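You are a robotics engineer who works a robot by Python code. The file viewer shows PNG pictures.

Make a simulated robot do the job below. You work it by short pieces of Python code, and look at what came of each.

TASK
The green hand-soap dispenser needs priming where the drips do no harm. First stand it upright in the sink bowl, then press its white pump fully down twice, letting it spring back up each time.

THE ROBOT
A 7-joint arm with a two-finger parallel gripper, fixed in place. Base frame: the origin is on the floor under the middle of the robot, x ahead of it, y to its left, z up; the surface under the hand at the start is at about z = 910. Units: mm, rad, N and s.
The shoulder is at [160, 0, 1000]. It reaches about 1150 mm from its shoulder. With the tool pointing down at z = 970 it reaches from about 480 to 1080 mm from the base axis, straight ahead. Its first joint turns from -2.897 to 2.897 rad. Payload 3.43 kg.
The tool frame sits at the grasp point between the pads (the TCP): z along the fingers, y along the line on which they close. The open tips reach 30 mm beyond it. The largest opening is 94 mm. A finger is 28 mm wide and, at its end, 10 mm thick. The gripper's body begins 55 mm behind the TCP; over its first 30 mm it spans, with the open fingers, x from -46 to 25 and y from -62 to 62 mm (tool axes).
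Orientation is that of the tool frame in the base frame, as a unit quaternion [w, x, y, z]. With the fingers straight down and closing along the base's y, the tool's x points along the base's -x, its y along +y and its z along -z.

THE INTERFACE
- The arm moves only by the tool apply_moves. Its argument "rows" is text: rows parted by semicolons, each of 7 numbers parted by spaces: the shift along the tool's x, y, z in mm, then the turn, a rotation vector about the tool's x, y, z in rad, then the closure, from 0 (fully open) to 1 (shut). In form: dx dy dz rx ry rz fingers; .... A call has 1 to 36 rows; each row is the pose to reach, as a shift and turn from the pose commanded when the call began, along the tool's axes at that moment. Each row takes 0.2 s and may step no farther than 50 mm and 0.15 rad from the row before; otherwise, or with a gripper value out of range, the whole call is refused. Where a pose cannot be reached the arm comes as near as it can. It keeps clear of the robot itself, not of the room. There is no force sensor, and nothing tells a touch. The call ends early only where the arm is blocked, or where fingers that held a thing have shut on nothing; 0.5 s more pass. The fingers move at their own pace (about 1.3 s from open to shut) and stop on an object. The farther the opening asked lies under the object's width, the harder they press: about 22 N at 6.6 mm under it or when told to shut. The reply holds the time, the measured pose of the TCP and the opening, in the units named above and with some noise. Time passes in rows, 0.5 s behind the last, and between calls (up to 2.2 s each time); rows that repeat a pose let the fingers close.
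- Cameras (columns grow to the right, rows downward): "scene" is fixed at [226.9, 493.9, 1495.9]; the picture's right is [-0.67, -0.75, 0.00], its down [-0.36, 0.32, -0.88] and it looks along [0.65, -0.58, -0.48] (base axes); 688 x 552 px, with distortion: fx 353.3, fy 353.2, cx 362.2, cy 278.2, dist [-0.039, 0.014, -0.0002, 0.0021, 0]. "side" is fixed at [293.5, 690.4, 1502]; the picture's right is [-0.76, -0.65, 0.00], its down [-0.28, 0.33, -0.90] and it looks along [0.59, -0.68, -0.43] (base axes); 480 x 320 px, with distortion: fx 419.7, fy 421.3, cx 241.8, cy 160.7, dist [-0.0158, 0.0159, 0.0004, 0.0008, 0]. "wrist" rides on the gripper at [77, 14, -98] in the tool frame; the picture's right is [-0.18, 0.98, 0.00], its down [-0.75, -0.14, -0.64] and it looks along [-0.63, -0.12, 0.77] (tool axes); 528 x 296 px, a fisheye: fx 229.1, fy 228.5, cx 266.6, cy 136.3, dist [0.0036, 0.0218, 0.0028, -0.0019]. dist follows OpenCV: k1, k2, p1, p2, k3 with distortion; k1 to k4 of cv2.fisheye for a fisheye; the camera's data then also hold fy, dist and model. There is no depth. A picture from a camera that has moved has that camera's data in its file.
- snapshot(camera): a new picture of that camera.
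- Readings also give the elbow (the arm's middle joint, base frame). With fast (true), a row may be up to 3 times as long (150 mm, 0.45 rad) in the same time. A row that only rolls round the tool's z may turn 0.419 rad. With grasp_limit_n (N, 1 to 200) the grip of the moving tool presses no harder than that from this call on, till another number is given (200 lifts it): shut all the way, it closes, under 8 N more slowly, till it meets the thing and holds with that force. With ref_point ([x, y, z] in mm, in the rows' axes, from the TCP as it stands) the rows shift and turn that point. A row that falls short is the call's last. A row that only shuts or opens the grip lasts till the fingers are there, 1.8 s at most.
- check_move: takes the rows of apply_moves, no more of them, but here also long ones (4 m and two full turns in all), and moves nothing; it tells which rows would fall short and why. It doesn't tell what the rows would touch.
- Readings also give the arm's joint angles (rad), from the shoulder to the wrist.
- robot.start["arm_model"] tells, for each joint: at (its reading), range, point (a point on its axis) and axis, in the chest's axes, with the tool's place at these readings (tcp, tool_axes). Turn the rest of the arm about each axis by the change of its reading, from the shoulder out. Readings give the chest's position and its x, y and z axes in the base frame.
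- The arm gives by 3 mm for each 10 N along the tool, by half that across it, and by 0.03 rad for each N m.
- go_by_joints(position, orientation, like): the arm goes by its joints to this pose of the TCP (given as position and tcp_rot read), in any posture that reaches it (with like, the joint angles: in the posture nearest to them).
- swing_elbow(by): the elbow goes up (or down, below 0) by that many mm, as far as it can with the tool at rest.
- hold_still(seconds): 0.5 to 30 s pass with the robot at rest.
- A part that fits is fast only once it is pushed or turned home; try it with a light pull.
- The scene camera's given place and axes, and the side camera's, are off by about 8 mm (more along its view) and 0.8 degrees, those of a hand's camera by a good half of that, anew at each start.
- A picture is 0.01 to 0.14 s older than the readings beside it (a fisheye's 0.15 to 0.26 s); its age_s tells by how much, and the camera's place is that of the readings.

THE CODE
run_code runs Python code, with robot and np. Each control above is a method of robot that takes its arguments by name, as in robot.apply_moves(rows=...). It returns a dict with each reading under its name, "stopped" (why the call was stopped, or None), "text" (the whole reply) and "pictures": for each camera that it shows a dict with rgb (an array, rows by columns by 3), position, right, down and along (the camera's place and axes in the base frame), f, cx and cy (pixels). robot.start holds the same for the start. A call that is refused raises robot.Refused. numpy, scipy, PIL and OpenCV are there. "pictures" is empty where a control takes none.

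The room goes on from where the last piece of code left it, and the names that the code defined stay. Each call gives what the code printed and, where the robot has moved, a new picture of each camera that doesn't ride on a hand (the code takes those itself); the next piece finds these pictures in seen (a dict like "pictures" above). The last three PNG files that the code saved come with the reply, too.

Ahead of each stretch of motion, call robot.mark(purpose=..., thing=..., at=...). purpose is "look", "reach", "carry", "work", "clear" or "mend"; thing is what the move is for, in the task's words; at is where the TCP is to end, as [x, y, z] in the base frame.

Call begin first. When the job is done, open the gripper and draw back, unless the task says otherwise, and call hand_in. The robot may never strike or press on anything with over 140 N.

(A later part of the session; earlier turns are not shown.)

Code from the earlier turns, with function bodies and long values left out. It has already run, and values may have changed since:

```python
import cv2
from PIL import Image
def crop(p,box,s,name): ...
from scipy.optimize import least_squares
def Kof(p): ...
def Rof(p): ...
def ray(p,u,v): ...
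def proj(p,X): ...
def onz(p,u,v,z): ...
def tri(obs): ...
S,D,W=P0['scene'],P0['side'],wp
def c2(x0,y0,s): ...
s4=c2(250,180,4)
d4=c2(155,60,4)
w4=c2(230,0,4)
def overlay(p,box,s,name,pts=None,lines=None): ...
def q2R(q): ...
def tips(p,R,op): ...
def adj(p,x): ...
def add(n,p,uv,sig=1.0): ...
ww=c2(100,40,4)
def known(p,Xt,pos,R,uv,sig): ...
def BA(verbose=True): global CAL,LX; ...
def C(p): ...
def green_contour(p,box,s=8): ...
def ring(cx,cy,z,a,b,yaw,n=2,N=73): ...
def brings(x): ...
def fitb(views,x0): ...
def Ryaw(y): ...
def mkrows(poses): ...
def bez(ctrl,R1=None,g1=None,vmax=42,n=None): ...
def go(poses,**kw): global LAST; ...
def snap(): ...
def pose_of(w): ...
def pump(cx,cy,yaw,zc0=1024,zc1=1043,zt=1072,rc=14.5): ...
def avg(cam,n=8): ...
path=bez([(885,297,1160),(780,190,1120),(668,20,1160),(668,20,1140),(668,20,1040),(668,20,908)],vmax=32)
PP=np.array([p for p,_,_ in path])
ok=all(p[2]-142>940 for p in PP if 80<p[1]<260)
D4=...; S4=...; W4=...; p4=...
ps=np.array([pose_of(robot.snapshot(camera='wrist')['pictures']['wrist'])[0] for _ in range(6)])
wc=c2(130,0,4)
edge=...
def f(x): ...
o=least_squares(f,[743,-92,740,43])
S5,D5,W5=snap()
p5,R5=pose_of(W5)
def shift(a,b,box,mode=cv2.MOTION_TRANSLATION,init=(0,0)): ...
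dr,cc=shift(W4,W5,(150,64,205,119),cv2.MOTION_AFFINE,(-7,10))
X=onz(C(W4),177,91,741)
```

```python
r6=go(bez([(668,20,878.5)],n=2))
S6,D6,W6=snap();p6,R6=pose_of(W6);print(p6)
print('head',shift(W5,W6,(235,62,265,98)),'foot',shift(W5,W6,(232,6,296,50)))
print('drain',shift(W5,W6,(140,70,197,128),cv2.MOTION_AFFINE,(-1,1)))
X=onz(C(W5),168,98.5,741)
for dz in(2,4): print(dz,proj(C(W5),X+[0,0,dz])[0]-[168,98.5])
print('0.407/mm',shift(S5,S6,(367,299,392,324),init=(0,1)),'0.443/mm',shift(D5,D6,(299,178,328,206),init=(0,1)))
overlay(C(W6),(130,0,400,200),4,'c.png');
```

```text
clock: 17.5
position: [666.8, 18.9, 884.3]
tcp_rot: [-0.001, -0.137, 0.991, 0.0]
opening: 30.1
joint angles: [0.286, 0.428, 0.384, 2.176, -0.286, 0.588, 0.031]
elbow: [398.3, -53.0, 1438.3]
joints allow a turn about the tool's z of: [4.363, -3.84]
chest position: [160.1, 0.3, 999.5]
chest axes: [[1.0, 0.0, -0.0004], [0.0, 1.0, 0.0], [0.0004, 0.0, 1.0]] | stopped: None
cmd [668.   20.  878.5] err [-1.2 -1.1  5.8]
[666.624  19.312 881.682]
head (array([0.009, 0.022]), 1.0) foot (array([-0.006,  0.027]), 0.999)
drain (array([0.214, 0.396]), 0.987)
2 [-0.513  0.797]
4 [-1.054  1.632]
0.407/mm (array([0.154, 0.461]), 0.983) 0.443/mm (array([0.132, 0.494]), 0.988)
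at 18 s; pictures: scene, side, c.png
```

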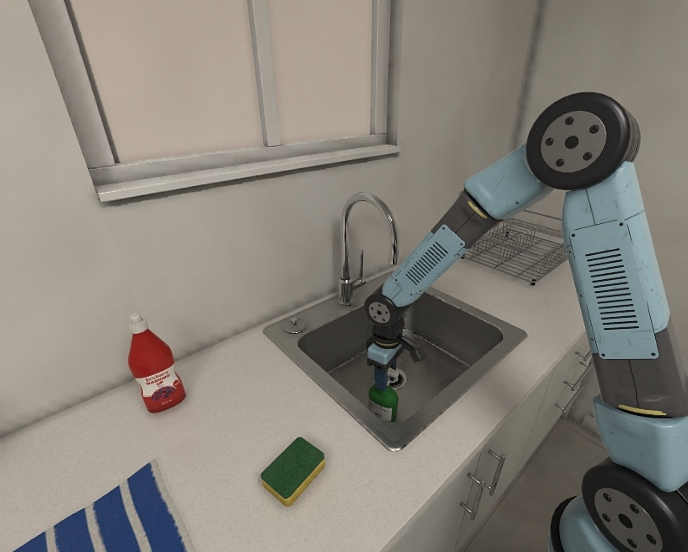

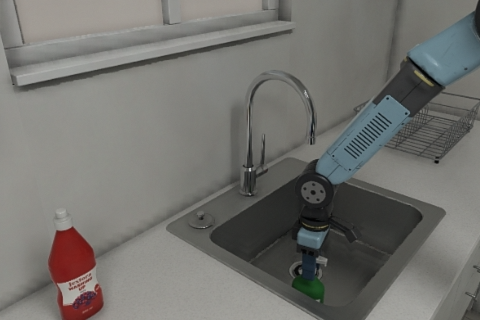

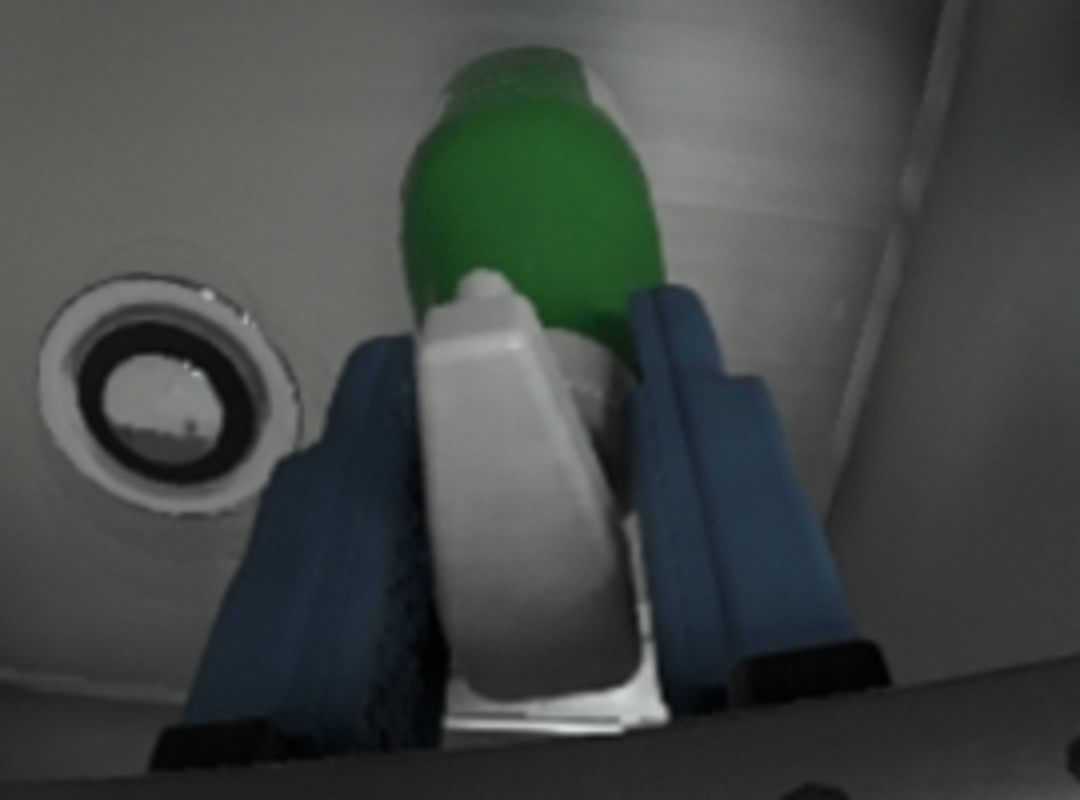

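```python
robot.mark(purpose='clear',thing='green hand-soap dispenser',at=[666,19,945])
Rg=Ryaw(.275)
rows=[((668,20,878.5),Rg,.48)]+[((668,20,z),Rg,.48) for z in(884,897,915,932,941)]+[((668,20,944),Rg,.55)]
r7=go(rows)
S7,D7,W7=snap()
robot.mark(purpose='reach',thing='white pump',at=[666,19,945])
r8=go([((668,20,944),Rg,1.)])
S8,D8,W8=snap();p8,R8=pose_of(W8);print(p8,pose_of(W7)[0])
PM=pump(666.5,19.2,.28,854.5,871.5,901.5)
overlay(C(S8),(345,335,425,435),9,'a.png',tips(p8,R8,0),PM)
overlay(C(D8),(275,225,345,315),10,'b.png',tips(p8,R8,0),PM)
a=overlay(C(W7),(190,0,330,200),4,'c.png',None,PM);b=overlay(C(W8),(190,0,330,200),4,'c.png',tips(p8,R8,0))
Image.fromarray(np.hstack([a,b])).save('c.png')
```

```text
clock: 20.0
position: [665.7, 19.4, 947.7]
tcp_rot: [-0.001, -0.137, 0.991, 0.0]
opening: 42.4
joint angles: [0.33, 0.325, 0.429, 2.138, -0.204, 0.719, -0.042]
elbow: [353.1, -47.5, 1460.9]
joints allow a turn about the tool's z of: [4.363, -3.84]
chest position: [160.3, 0.3, 999.4]
chest axes: [[1.0, 0.0, -0.0006], [0.0, 1.0, 0.0], [0.0006, 0.0, 1.0]] | stopped: None
cmd [668.  20. 944.] err [-2.3 -0.6  3.7]
clock: 21.0
position: [665.4, 19.3, 948.0]
tcp_rot: [-0.002, -0.137, 0.991, 0.0]
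opening: 0.2
joint angles: [0.332, 0.325, 0.429, 2.138, -0.202, 0.721, -0.042]
elbow: [353.1, -47.5, 1460.9]
joints allow a turn about the tool's z of: [4.363, -3.84]
chest position: [160.3, 0.3, 999.4]
chest axes: [[1.0, 0.0, -0.0006], [0.0, 1.0, 0.0], [0.0006, 0.0, 1.0]] | stopped: None
cmd [668.  20. 944.] err [-2.6 -0.7  4. ]
[665.827  19.385 946.182] [666.125  19.396 945.857]
at 21 s; pictures: scene, side, a.png, b.png, c.png
```

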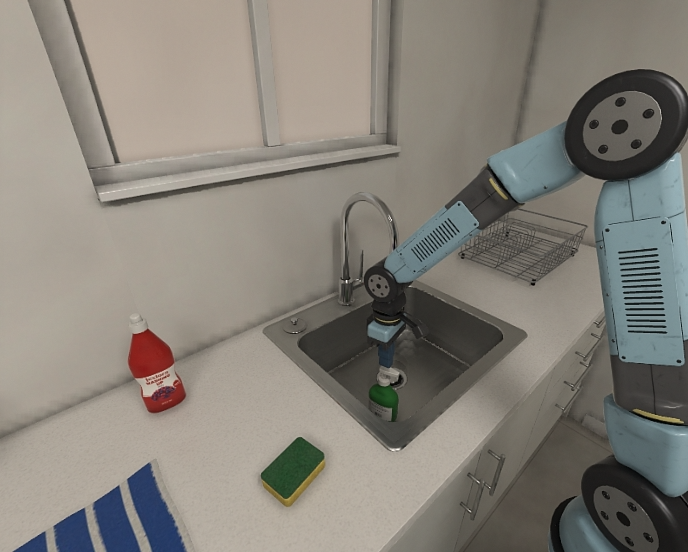

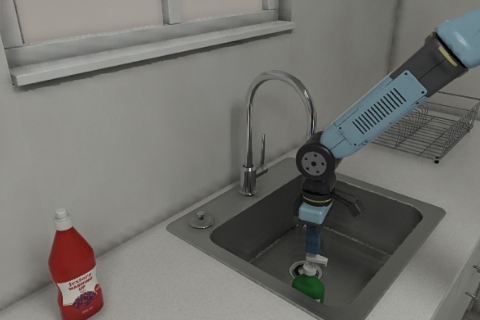

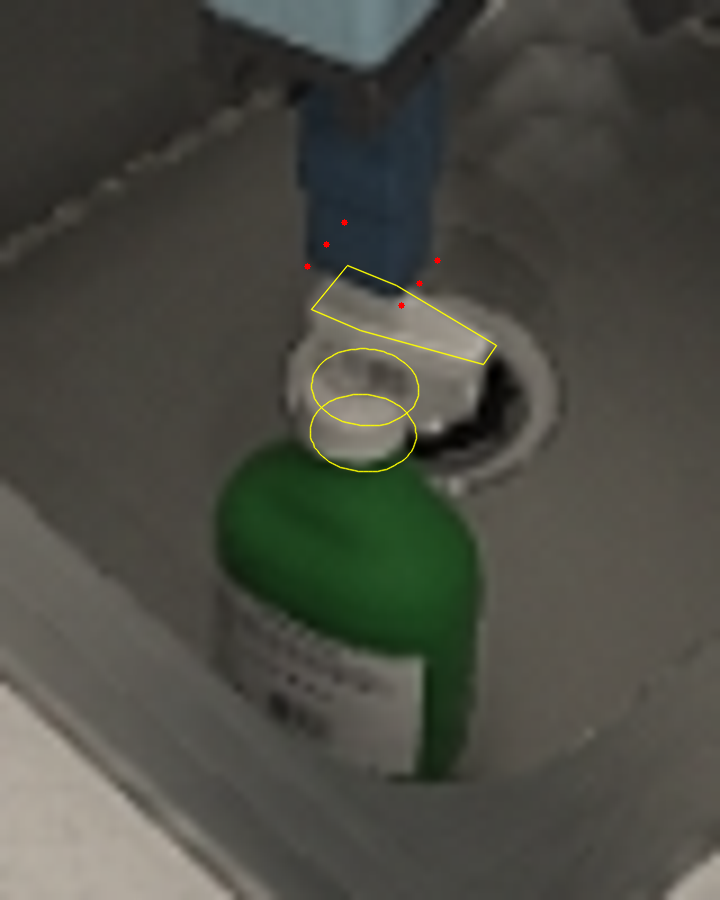

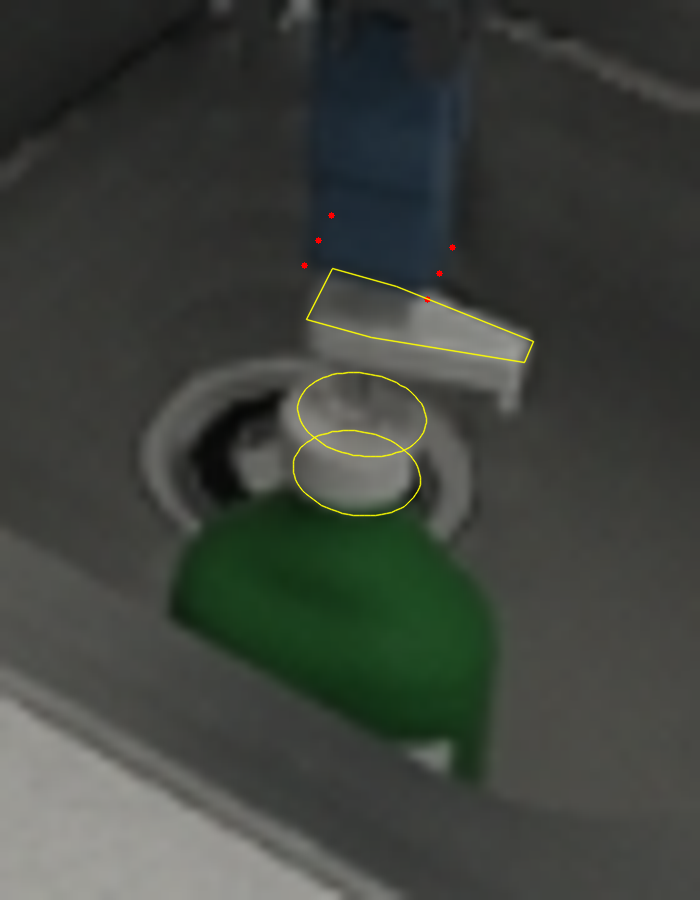

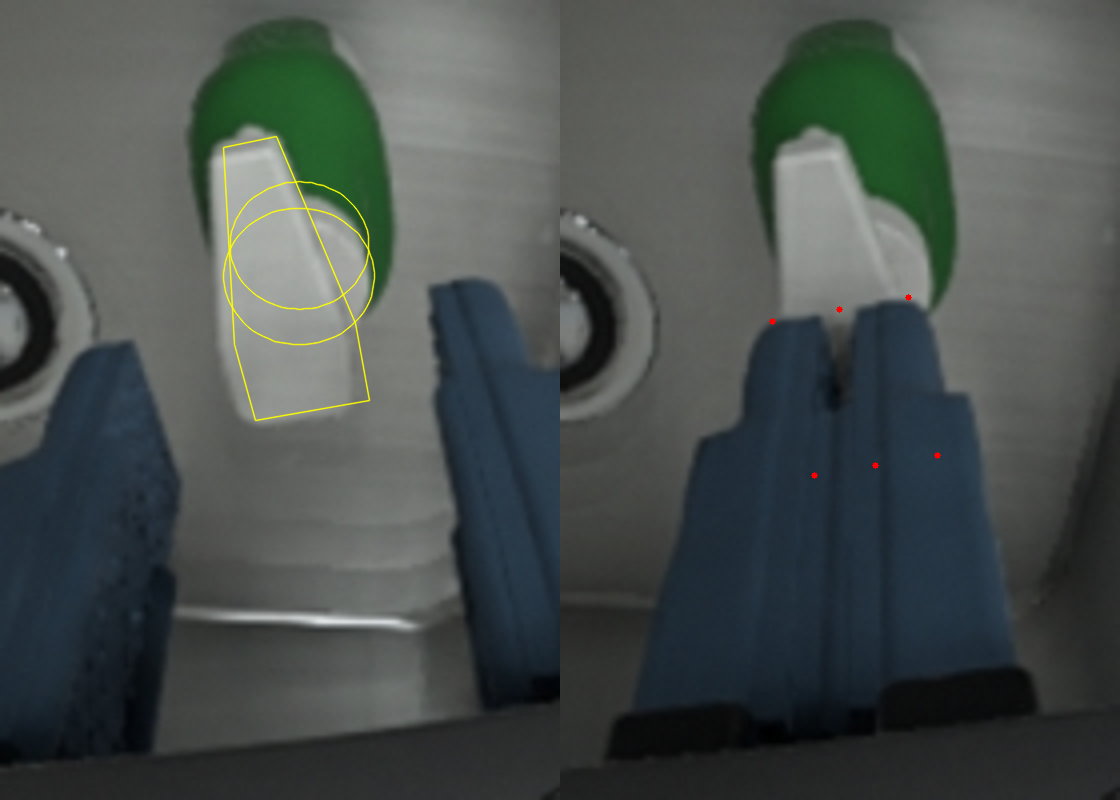

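```python
robot.mark(purpose='work',thing='white pump',at=[666,19,915])
r9=go([((668.7,20,z),Rg,1.) for z in(939,932,926,920,914,909,906)])
S9,D9,W9=snap();p9,R9=pose_of(W9);print(p9)
def side_by(ps,box,s,name):
    Image.fromarray(np.hstack([overlay(p,box,s,name) for p in ps])).save(name)
side_by([S8,S9],(360,345,410,425),10,'a.png');side_by([D8,D9],(285,235,335,310),11,'b.png');side_by([W8,W9],(200,0,330,150),5,'c.png')
```

```text
clock: 22.6
position: [667.3, 19.3, 921.7]
tcp_rot: [0.001, -0.137, 0.991, -0.001]
opening: 0.2
joint angles: [0.326, 0.372, 0.431, 2.154, -0.255, 0.663, 0.005]
elbow: [371.2, -52.4, 1450.5]
joints allow a turn about the tool's z of: [4.363, -3.84]
chest position: [159.8, 0.5, 998.0]
chest axes: [[1.0, 0.0, 0.0005], [0.0, 1.0, 0.0001], [-0.0005, -0.0001, 1.0]] | stopped: None
cmd [668.7  20.  906. ] err [-1.4 -0.7 15.7]
[666.182  20.75  920.349]
at 24 s; pictures: scene, side, a.png, b.png, c.png
```

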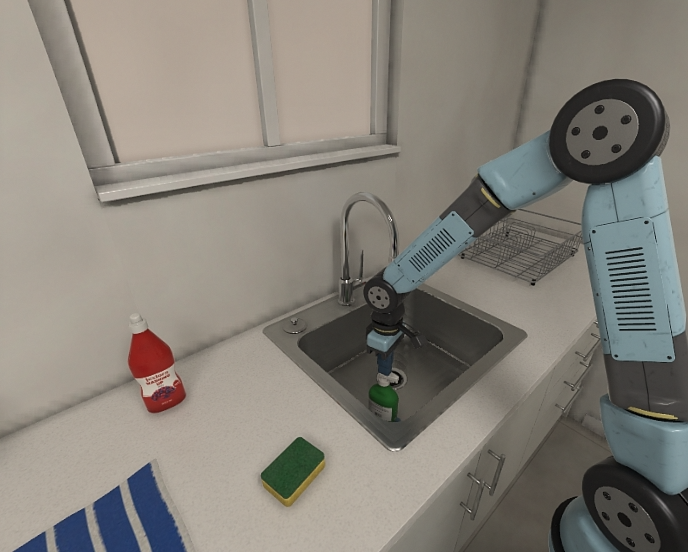

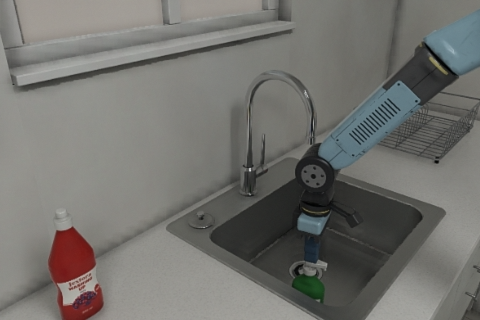

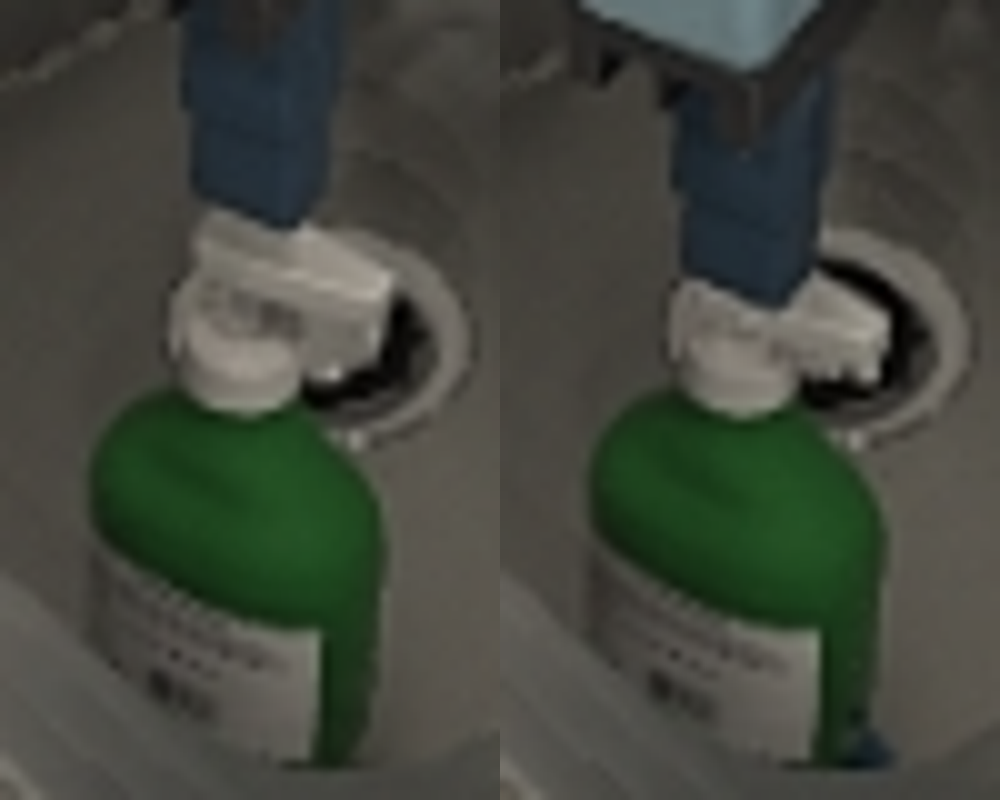

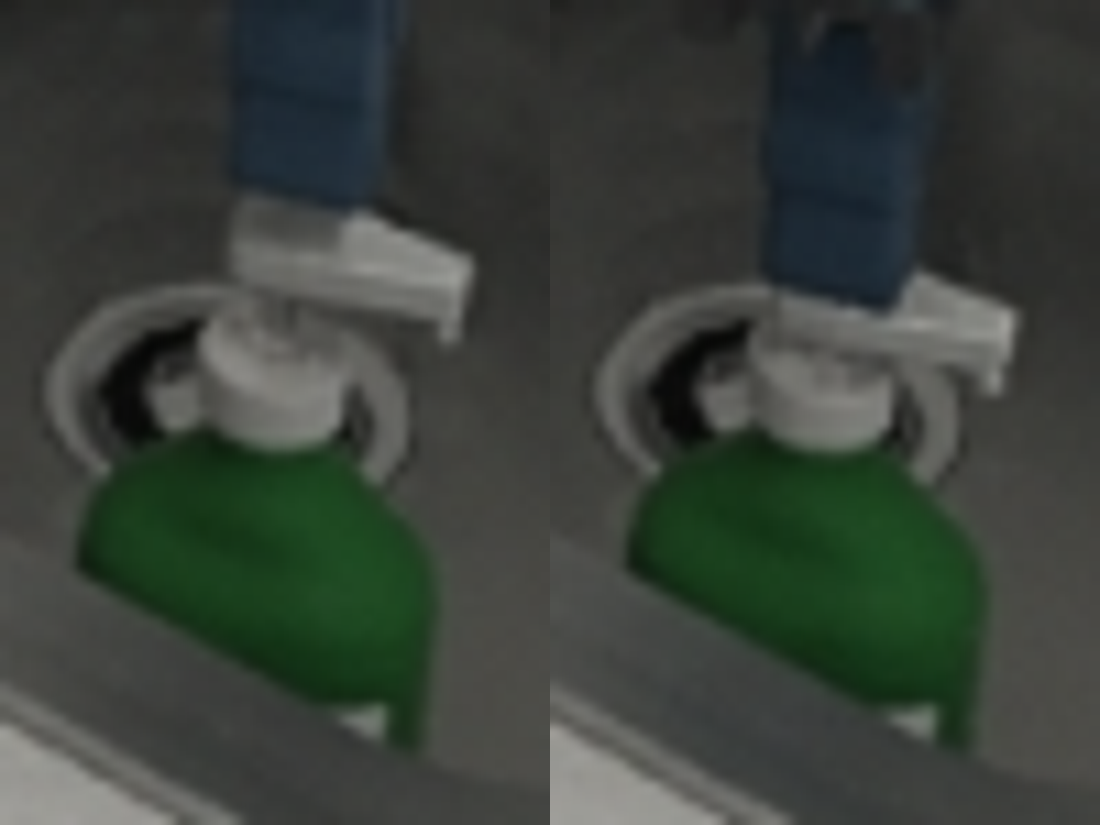

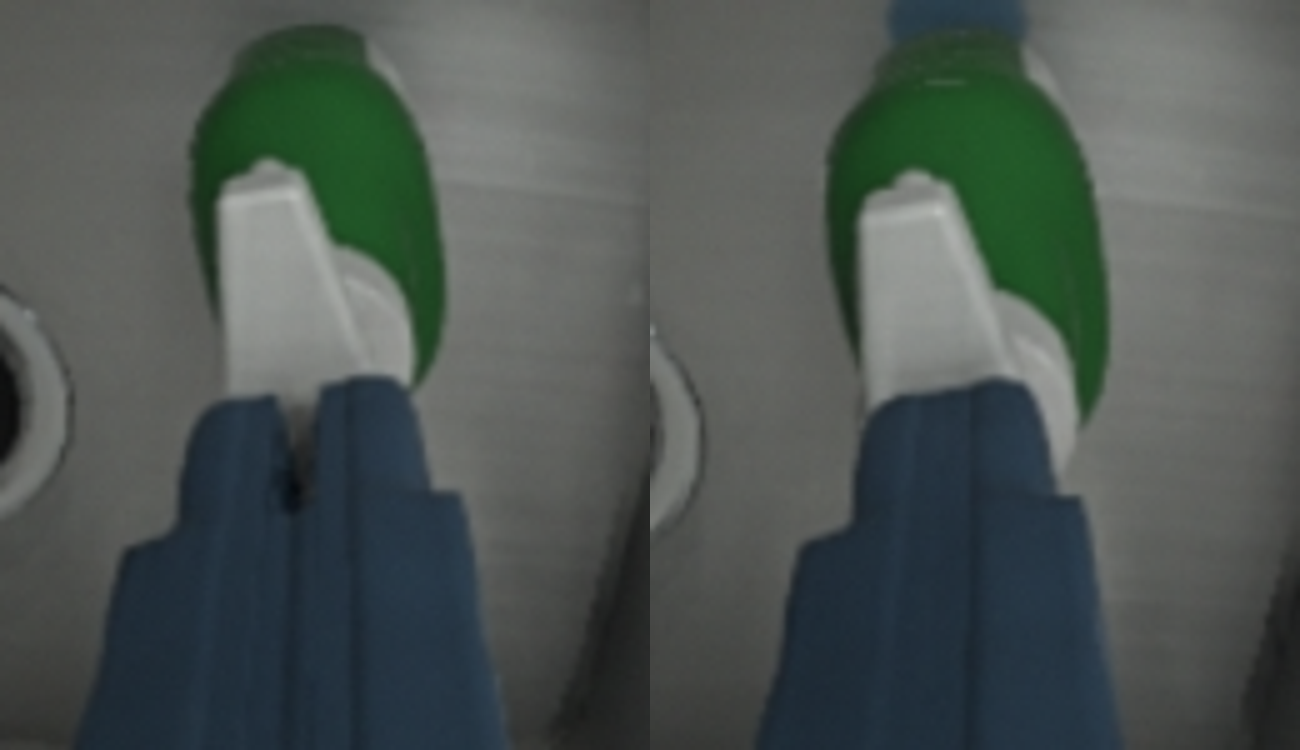

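```python
nz=np.array([634,10,900.]);print('px/mm',proj(C(D),nz-[0,0,1])-proj(C(D),nz))
print('stroke px',shift(D8,D9,(320,254,331,268),init=(-.5,4.5)))
r10=go([((668.7,20,902),Rg,1.)])
S10,D10,W10=snap();print(pose_of(W10)[0])
print('nozzle',shift(D9,D10,(320,258,331,273)),'body',shift(D9,D10,(300,276,328,300)),'wrist drain',shift(W9,W10,(150,60,208,117)),'wrist collar',shift(W9,W10,(272,52,295,72)))
side_by([D9,D10],(285,235,335,310),11,'b.png');side_by([W9,W10],(200,0,330,150),5,'c.png')
```

```text
px/mm [[-0.04  0.36]]
stroke px (array([-0.318,  4.871]), 0.956)
clock: 24.7
position: [667.5, 19.6, 921.5]
tcp_rot: [0.001, -0.137, 0.991, -0.002]
opening: 0.2
joint angles: [0.325, 0.372, 0.431, 2.152, -0.257, 0.663, 0.007]
elbow: [372.0, -53.2, 1452.2]
joints allow a turn about the tool's z of: [4.363, -3.84]
chest position: [159.5, 0.5, 998.1]
chest axes: [[1.0, 0.0, 0.0008], [0.0, 1.0, 0.0001], [-0.0008, -0.0001, 1.0]] | stopped: None
cmd [668.7  20.  902. ] err [-1.2 -0.4 19.5]
[666.327  20.975 920.285]
nozzle (array([-0.011,  0.013]), 0.999) body (array([-0.014,  0.048]), 0.995) wrist drain (array([ 0.047, -0.063]), 0.989) wrist collar (array([0.182, 0.003]), 0.998)
at 25 s; pictures: scene, side, b.png, c.png
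```

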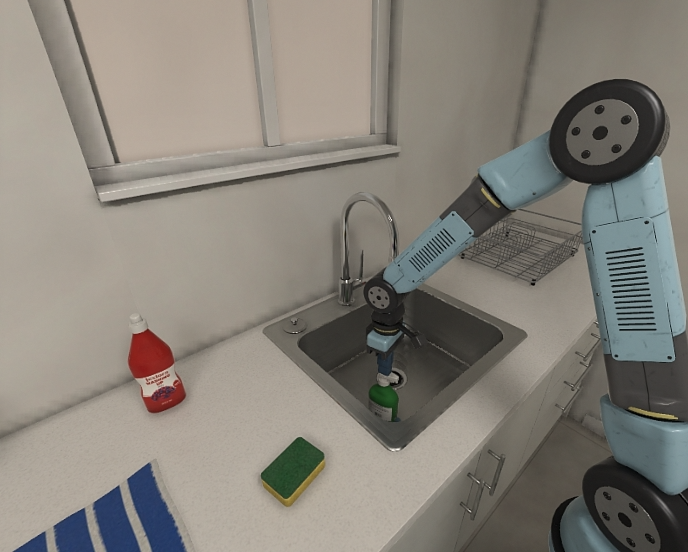

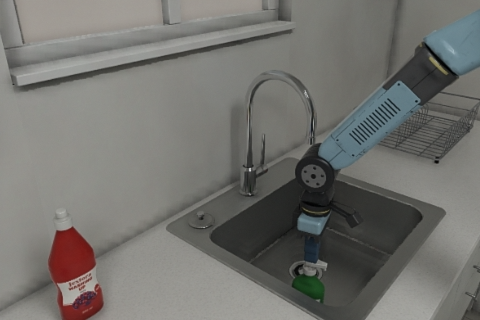

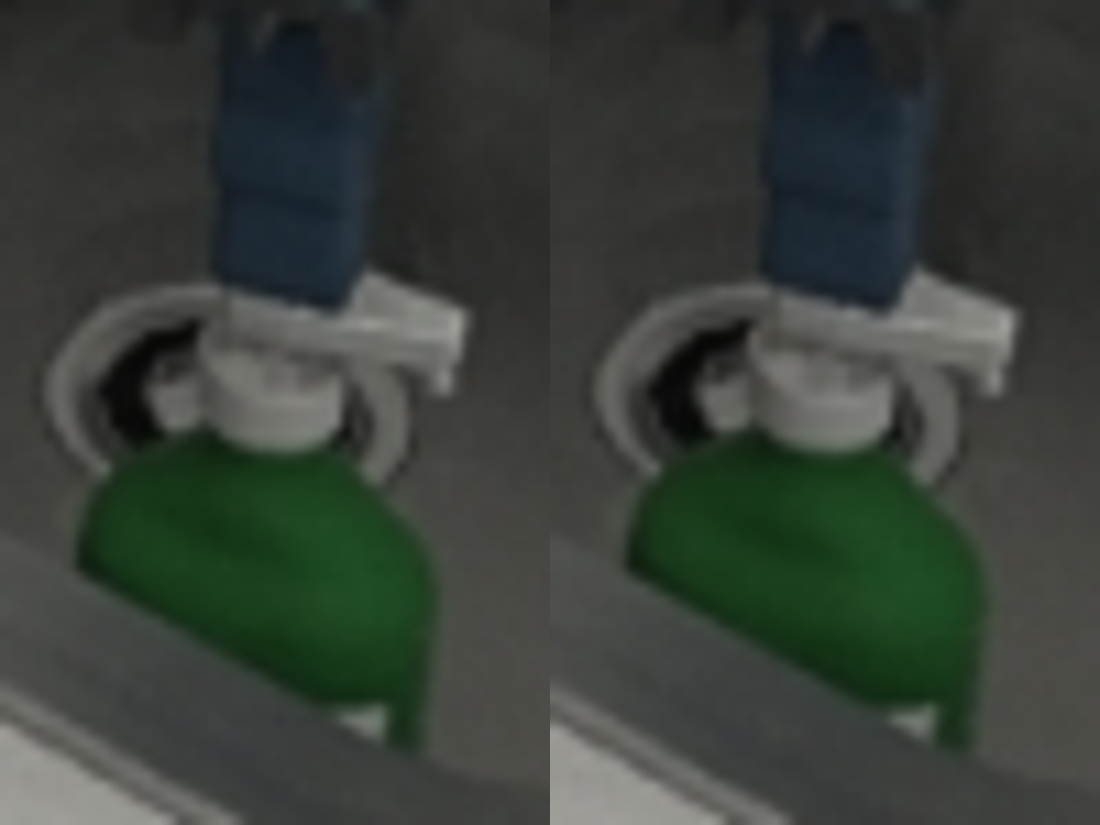

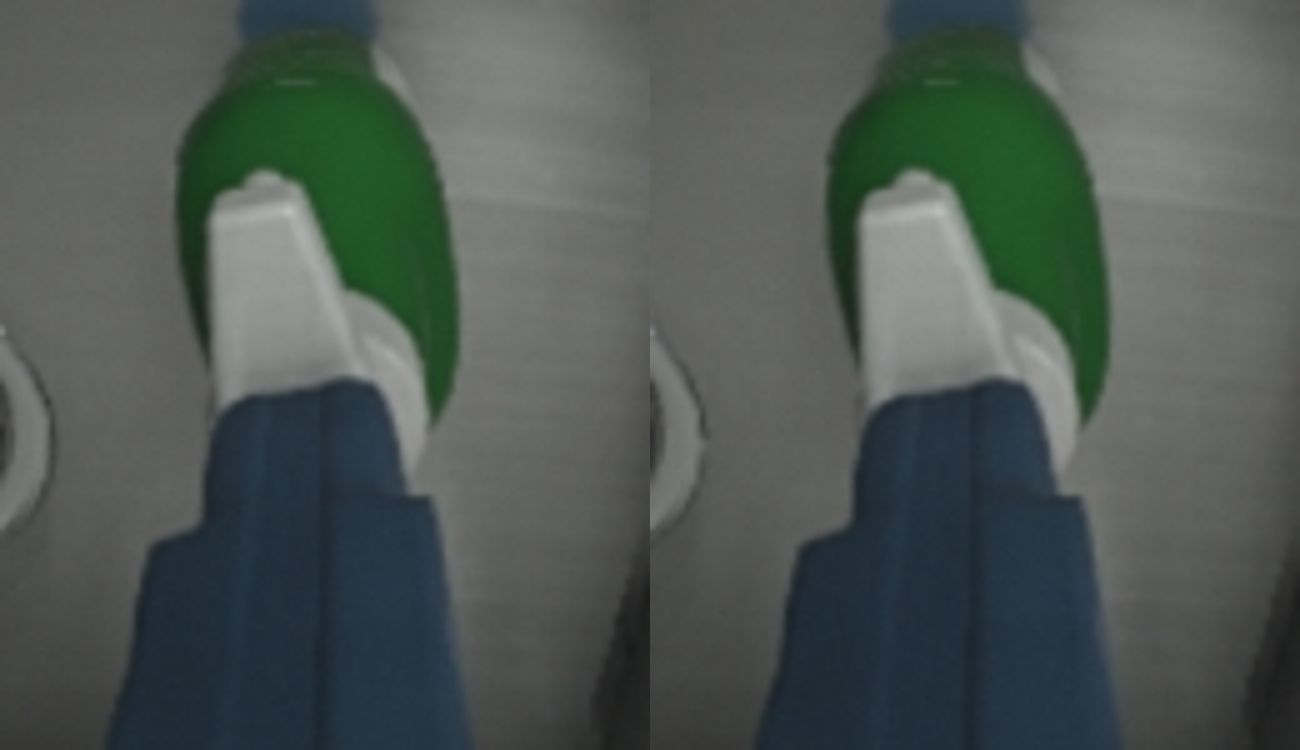

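```python
robot.mark(purpose='work',thing='white pump',at=[666,19,942])
r11=go([((668.7,20,z),Rg,1.) for z in(908,917,927,935,939)])
S11,D11,W11=snap()
print('nozzle vs rest',shift(D8,D11,(320,254,331,268)),'body',shift(D8,D11,(300,276,328,300)))
side_by([D8,D11],(285,235,335,310),11,'b.png');side_by([W8,W11],(200,0,330,150),5,'c.png')
```

```text
clock: 26.0
position: [666.8, 19.1, 941.8]
tcp_rot: [-0.001, -0.137, 0.991, -0.001]
opening: 0.2
joint angles: [0.342, 0.337, 0.445, 2.14, -0.222, 0.709, -0.024]
elbow: [352.8, -52.6, 1456.2]
joints allow a turn about the tool's z of: [4.363, -3.84]
chest position: [160.1, 0.4, 997.7]
chest axes: [[1.0, 0.0, -0.0006], [0.0, 1.0, 0.0], [0.0006, 0.0, 1.0]] | stopped: None
cmd [668.7  20.  939. ] err [-1.9 -0.9  2.8]
nozzle vs rest (array([-0.002,  0.044]), 0.998) body (array([-0.052,  0.024]), 0.995)
at 26 s; pictures: scene, side, b.png, c.png
```

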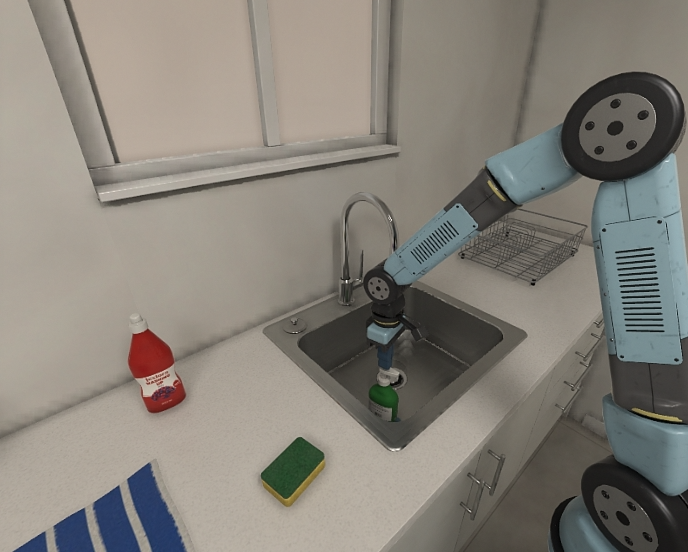

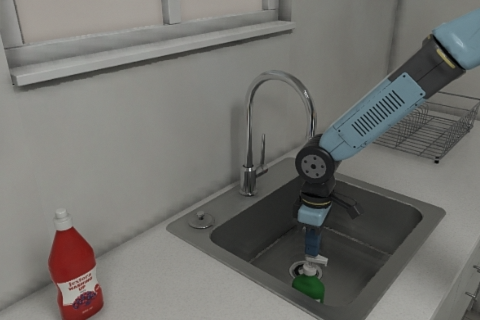

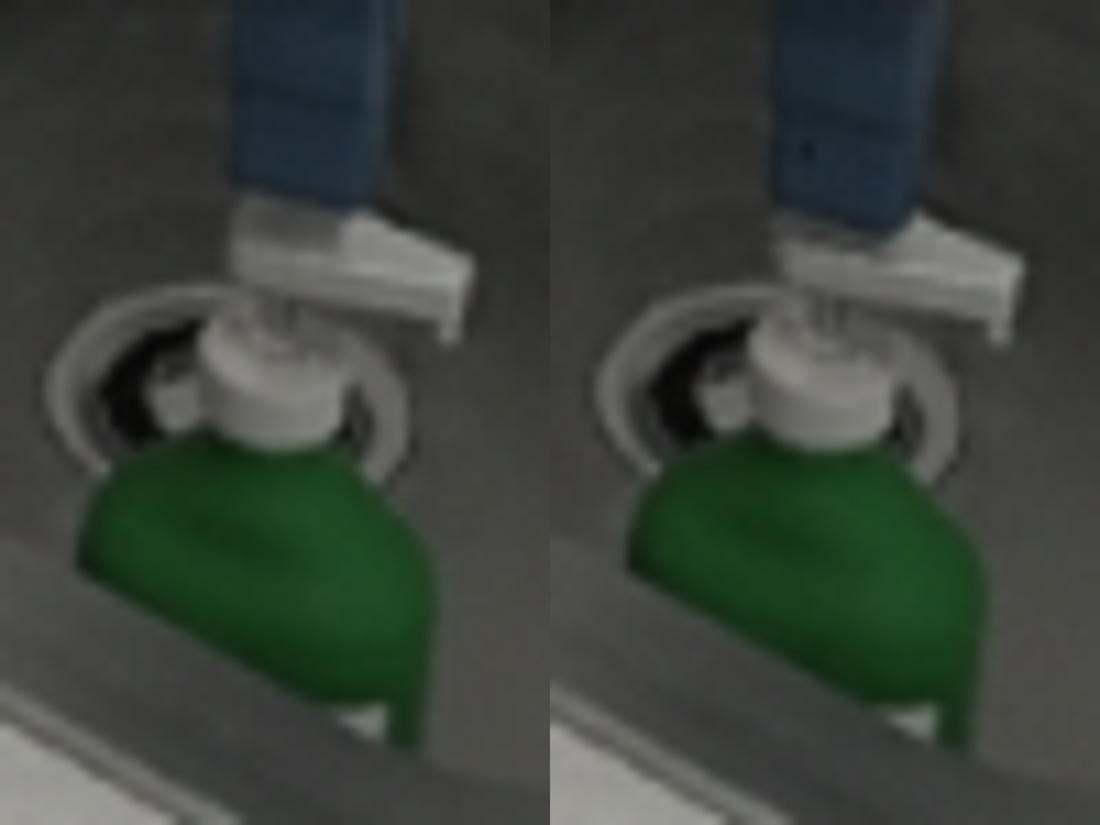

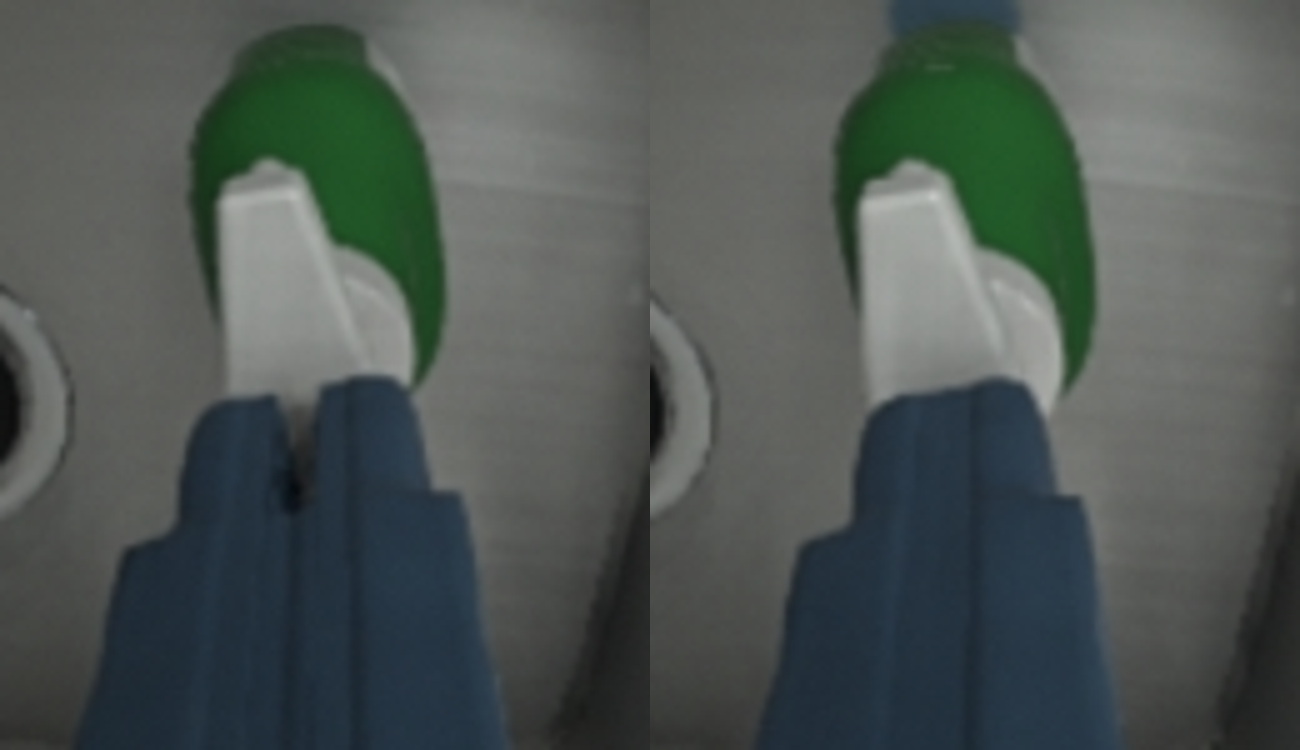

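```python
robot.mark(purpose='work',thing='white pump',at=[667,19,920])
r12=go([((668.7,20,z),Rg,1.) for z in(934,927,920,914,908,905)])
S12,D12,W12=snap()
print('nozzle vs stop',shift(D10,D12,(320,258,331,273)),'body',shift(D10,D12,(300,276,328,300)))
side_by([D10,D12],(285,235,335,310),11,'b.png');side_by([W10,W12],(200,0,330,150),5,'c.png')
```

```text
clock: 27.5
position: [667.6, 21.1, 922.2]
tcp_rot: [0.0, -0.137, 0.991, -0.001]
opening: 0.2
joint angles: [0.321, 0.372, 0.426, 2.152, -0.25, 0.663, 0.0]
elbow: [372.2, -50.9, 1448.4]
joints allow a turn about the tool's z of: [4.363, -3.84]
chest position: [159.5, -0.2, 998.6]
chest axes: [[1.0, 0.0, 0.0007], [0.0, 1.0, 0.0], [-0.0007, 0.0, 1.0]] | stopped: None
cmd [668.7  20.  905. ] err [-1.1  1.1 17.2]
nozzle vs stop (array([-0.091, -0.157]), 0.996) body (array([-0.05 , -0.087]), 0.995)
at 28 s; pictures: scene, side, b.png, c.png
```

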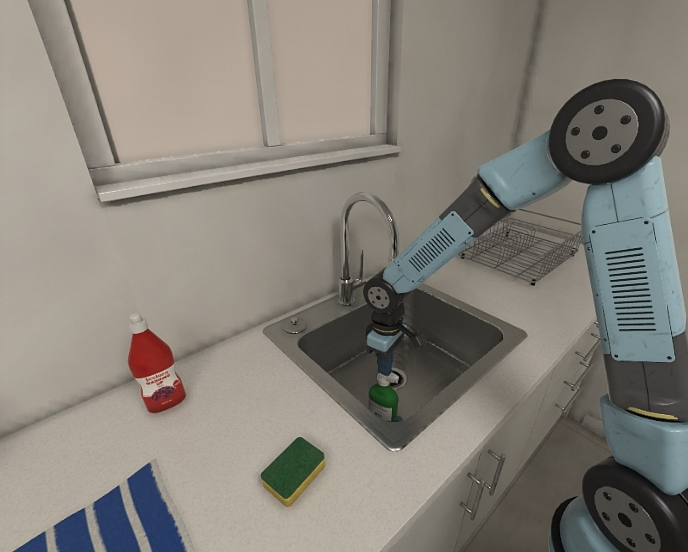

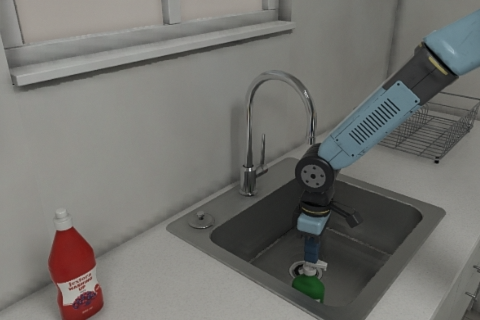

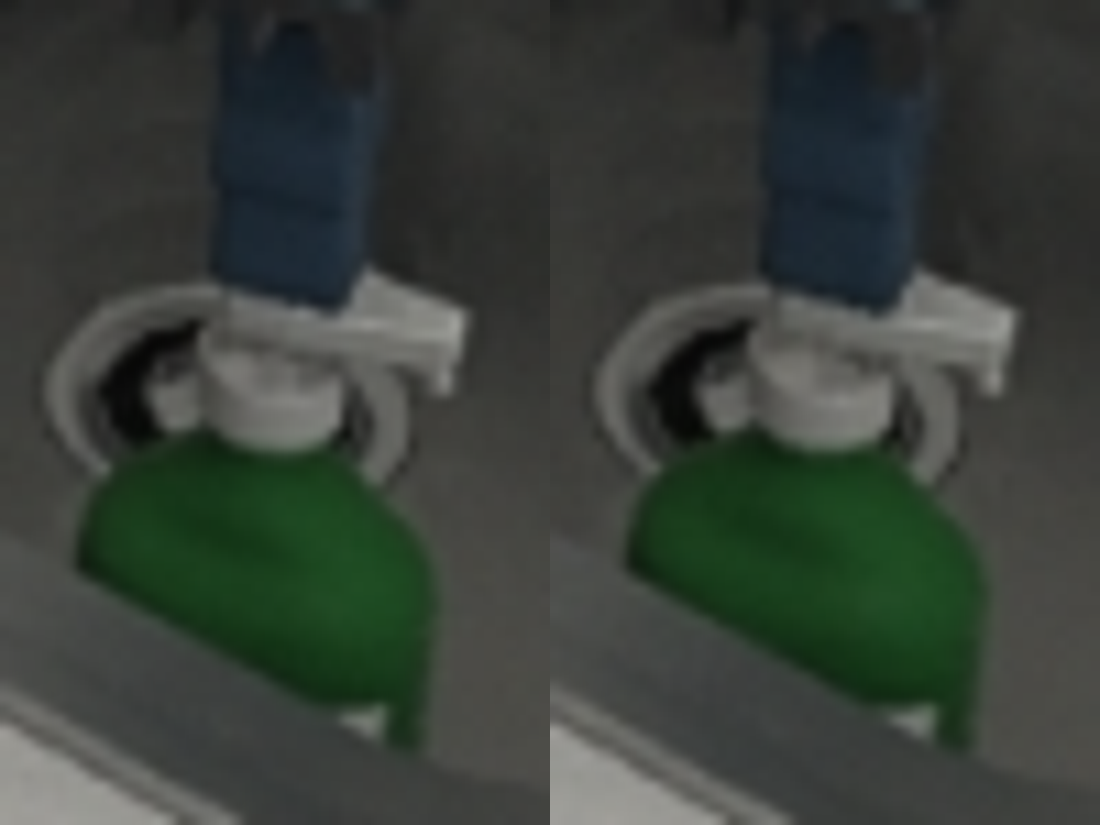

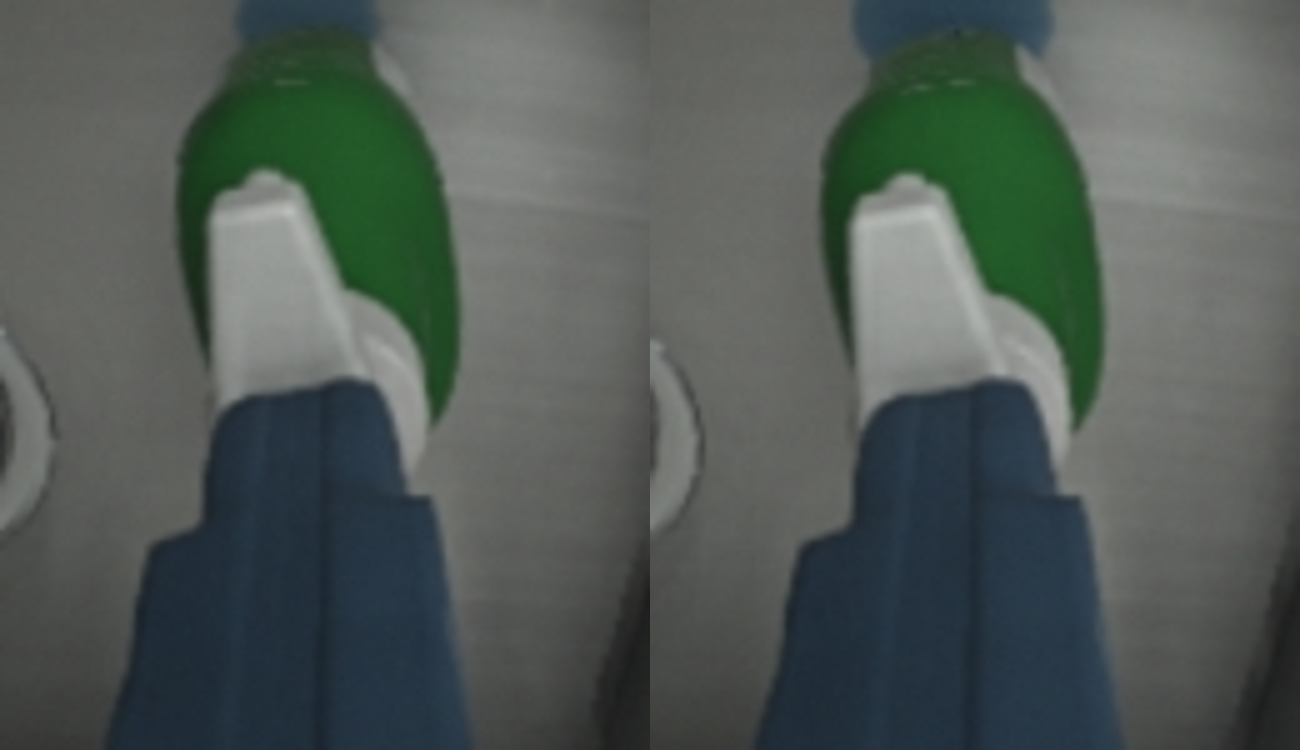

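```python
robot.mark(purpose='clear',thing='white pump',at=[620,24,1113])
rows=[((668.7,20,z),Rg,1.) for z in(910,918,928,941)]+[((667,20,962),Rg,.9),((661,21,992),Rg,.7),((651,22,1027),Rg,.45),((640,23,1061),Rg,.2),((630,24,1088),Rg,0.),((624,25,1104),Rg,0.),((622,25,1110),Rg,0.)]
r13=go(rows)
S13,D13,W13=snap()
print('nozzle vs rest',shift(D8,D13,(320,254,331,268)),'body',shift(D8,D13,(300,276,328,300)))
overlay(S13,(300,290,450,455),5,'a.png');overlay(W13,(0,0,528,296),2,'c.png');
```

```text
clock: 30.8
position: [621.6, 24.6, 1113.2]
tcp_rot: [0.001, -0.138, 0.99, -0.001]
opening: 93.5
joint angles: [0.403, 0.023, 0.468, 2.058, -0.014, 1.061, -0.206]
elbow: [213.7, -0.4, 1499.1]
joints allow a turn about the tool's z of: [3.142, -2.793]
chest position: [160.3, 0.2, 998.2]
chest axes: [[1.0, 0.0, -0.0005], [0.0, 1.0, 0.0], [0.0005, 0.0, 1.0]] | stopped: None
cmd [ 622.   25. 1110.] err [-0.4 -0.4  3.2]
nozzle vs rest (array([-0.096, -0.143]), 0.994) body (array([ 0.267, -0.185]), 0.901)
at 31 s; pictures: scene, side, a.png, c.png
```

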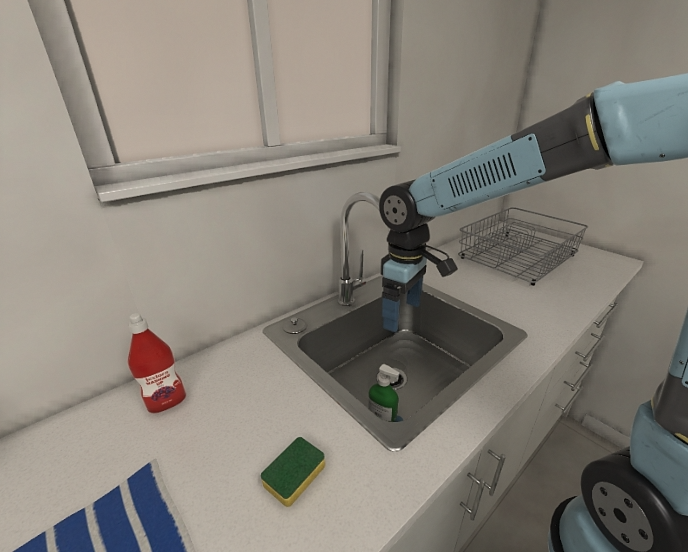

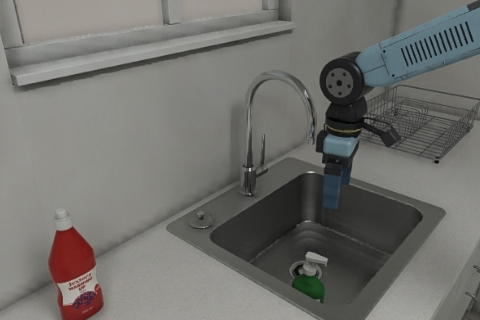

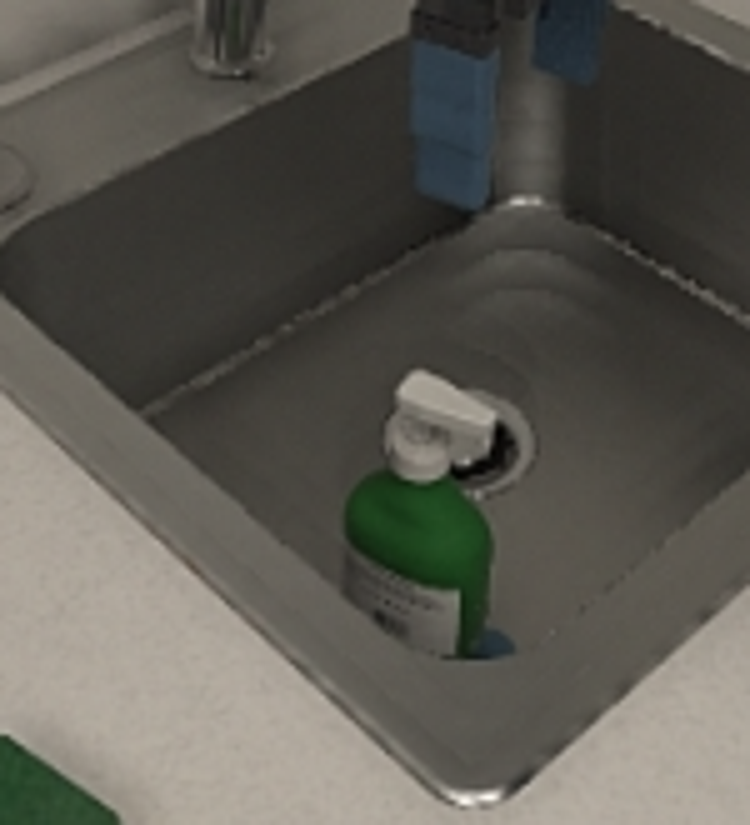

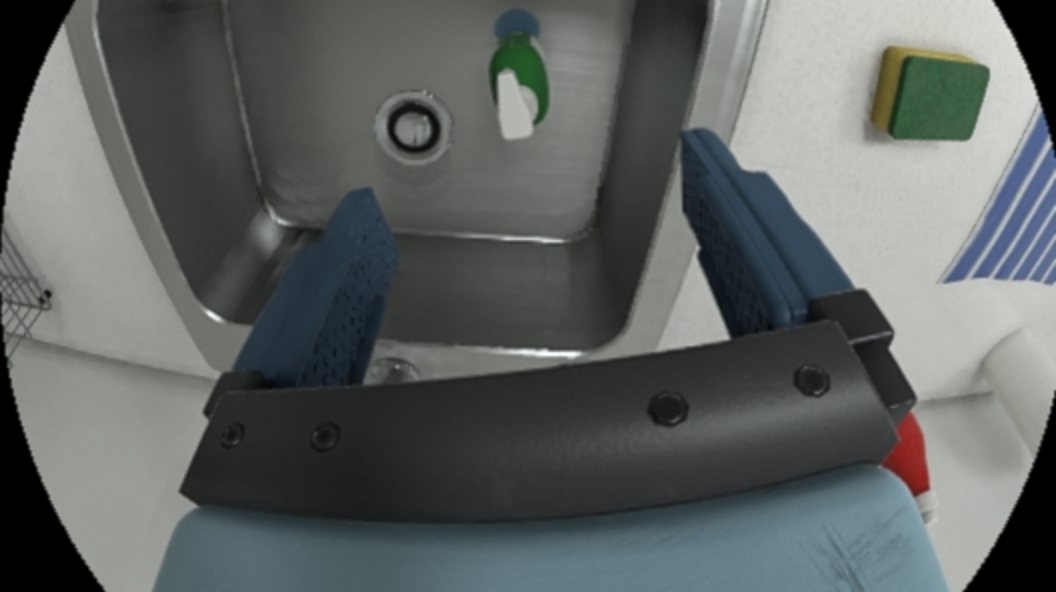

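Request:
hand_in()

```text
Handed in.
```

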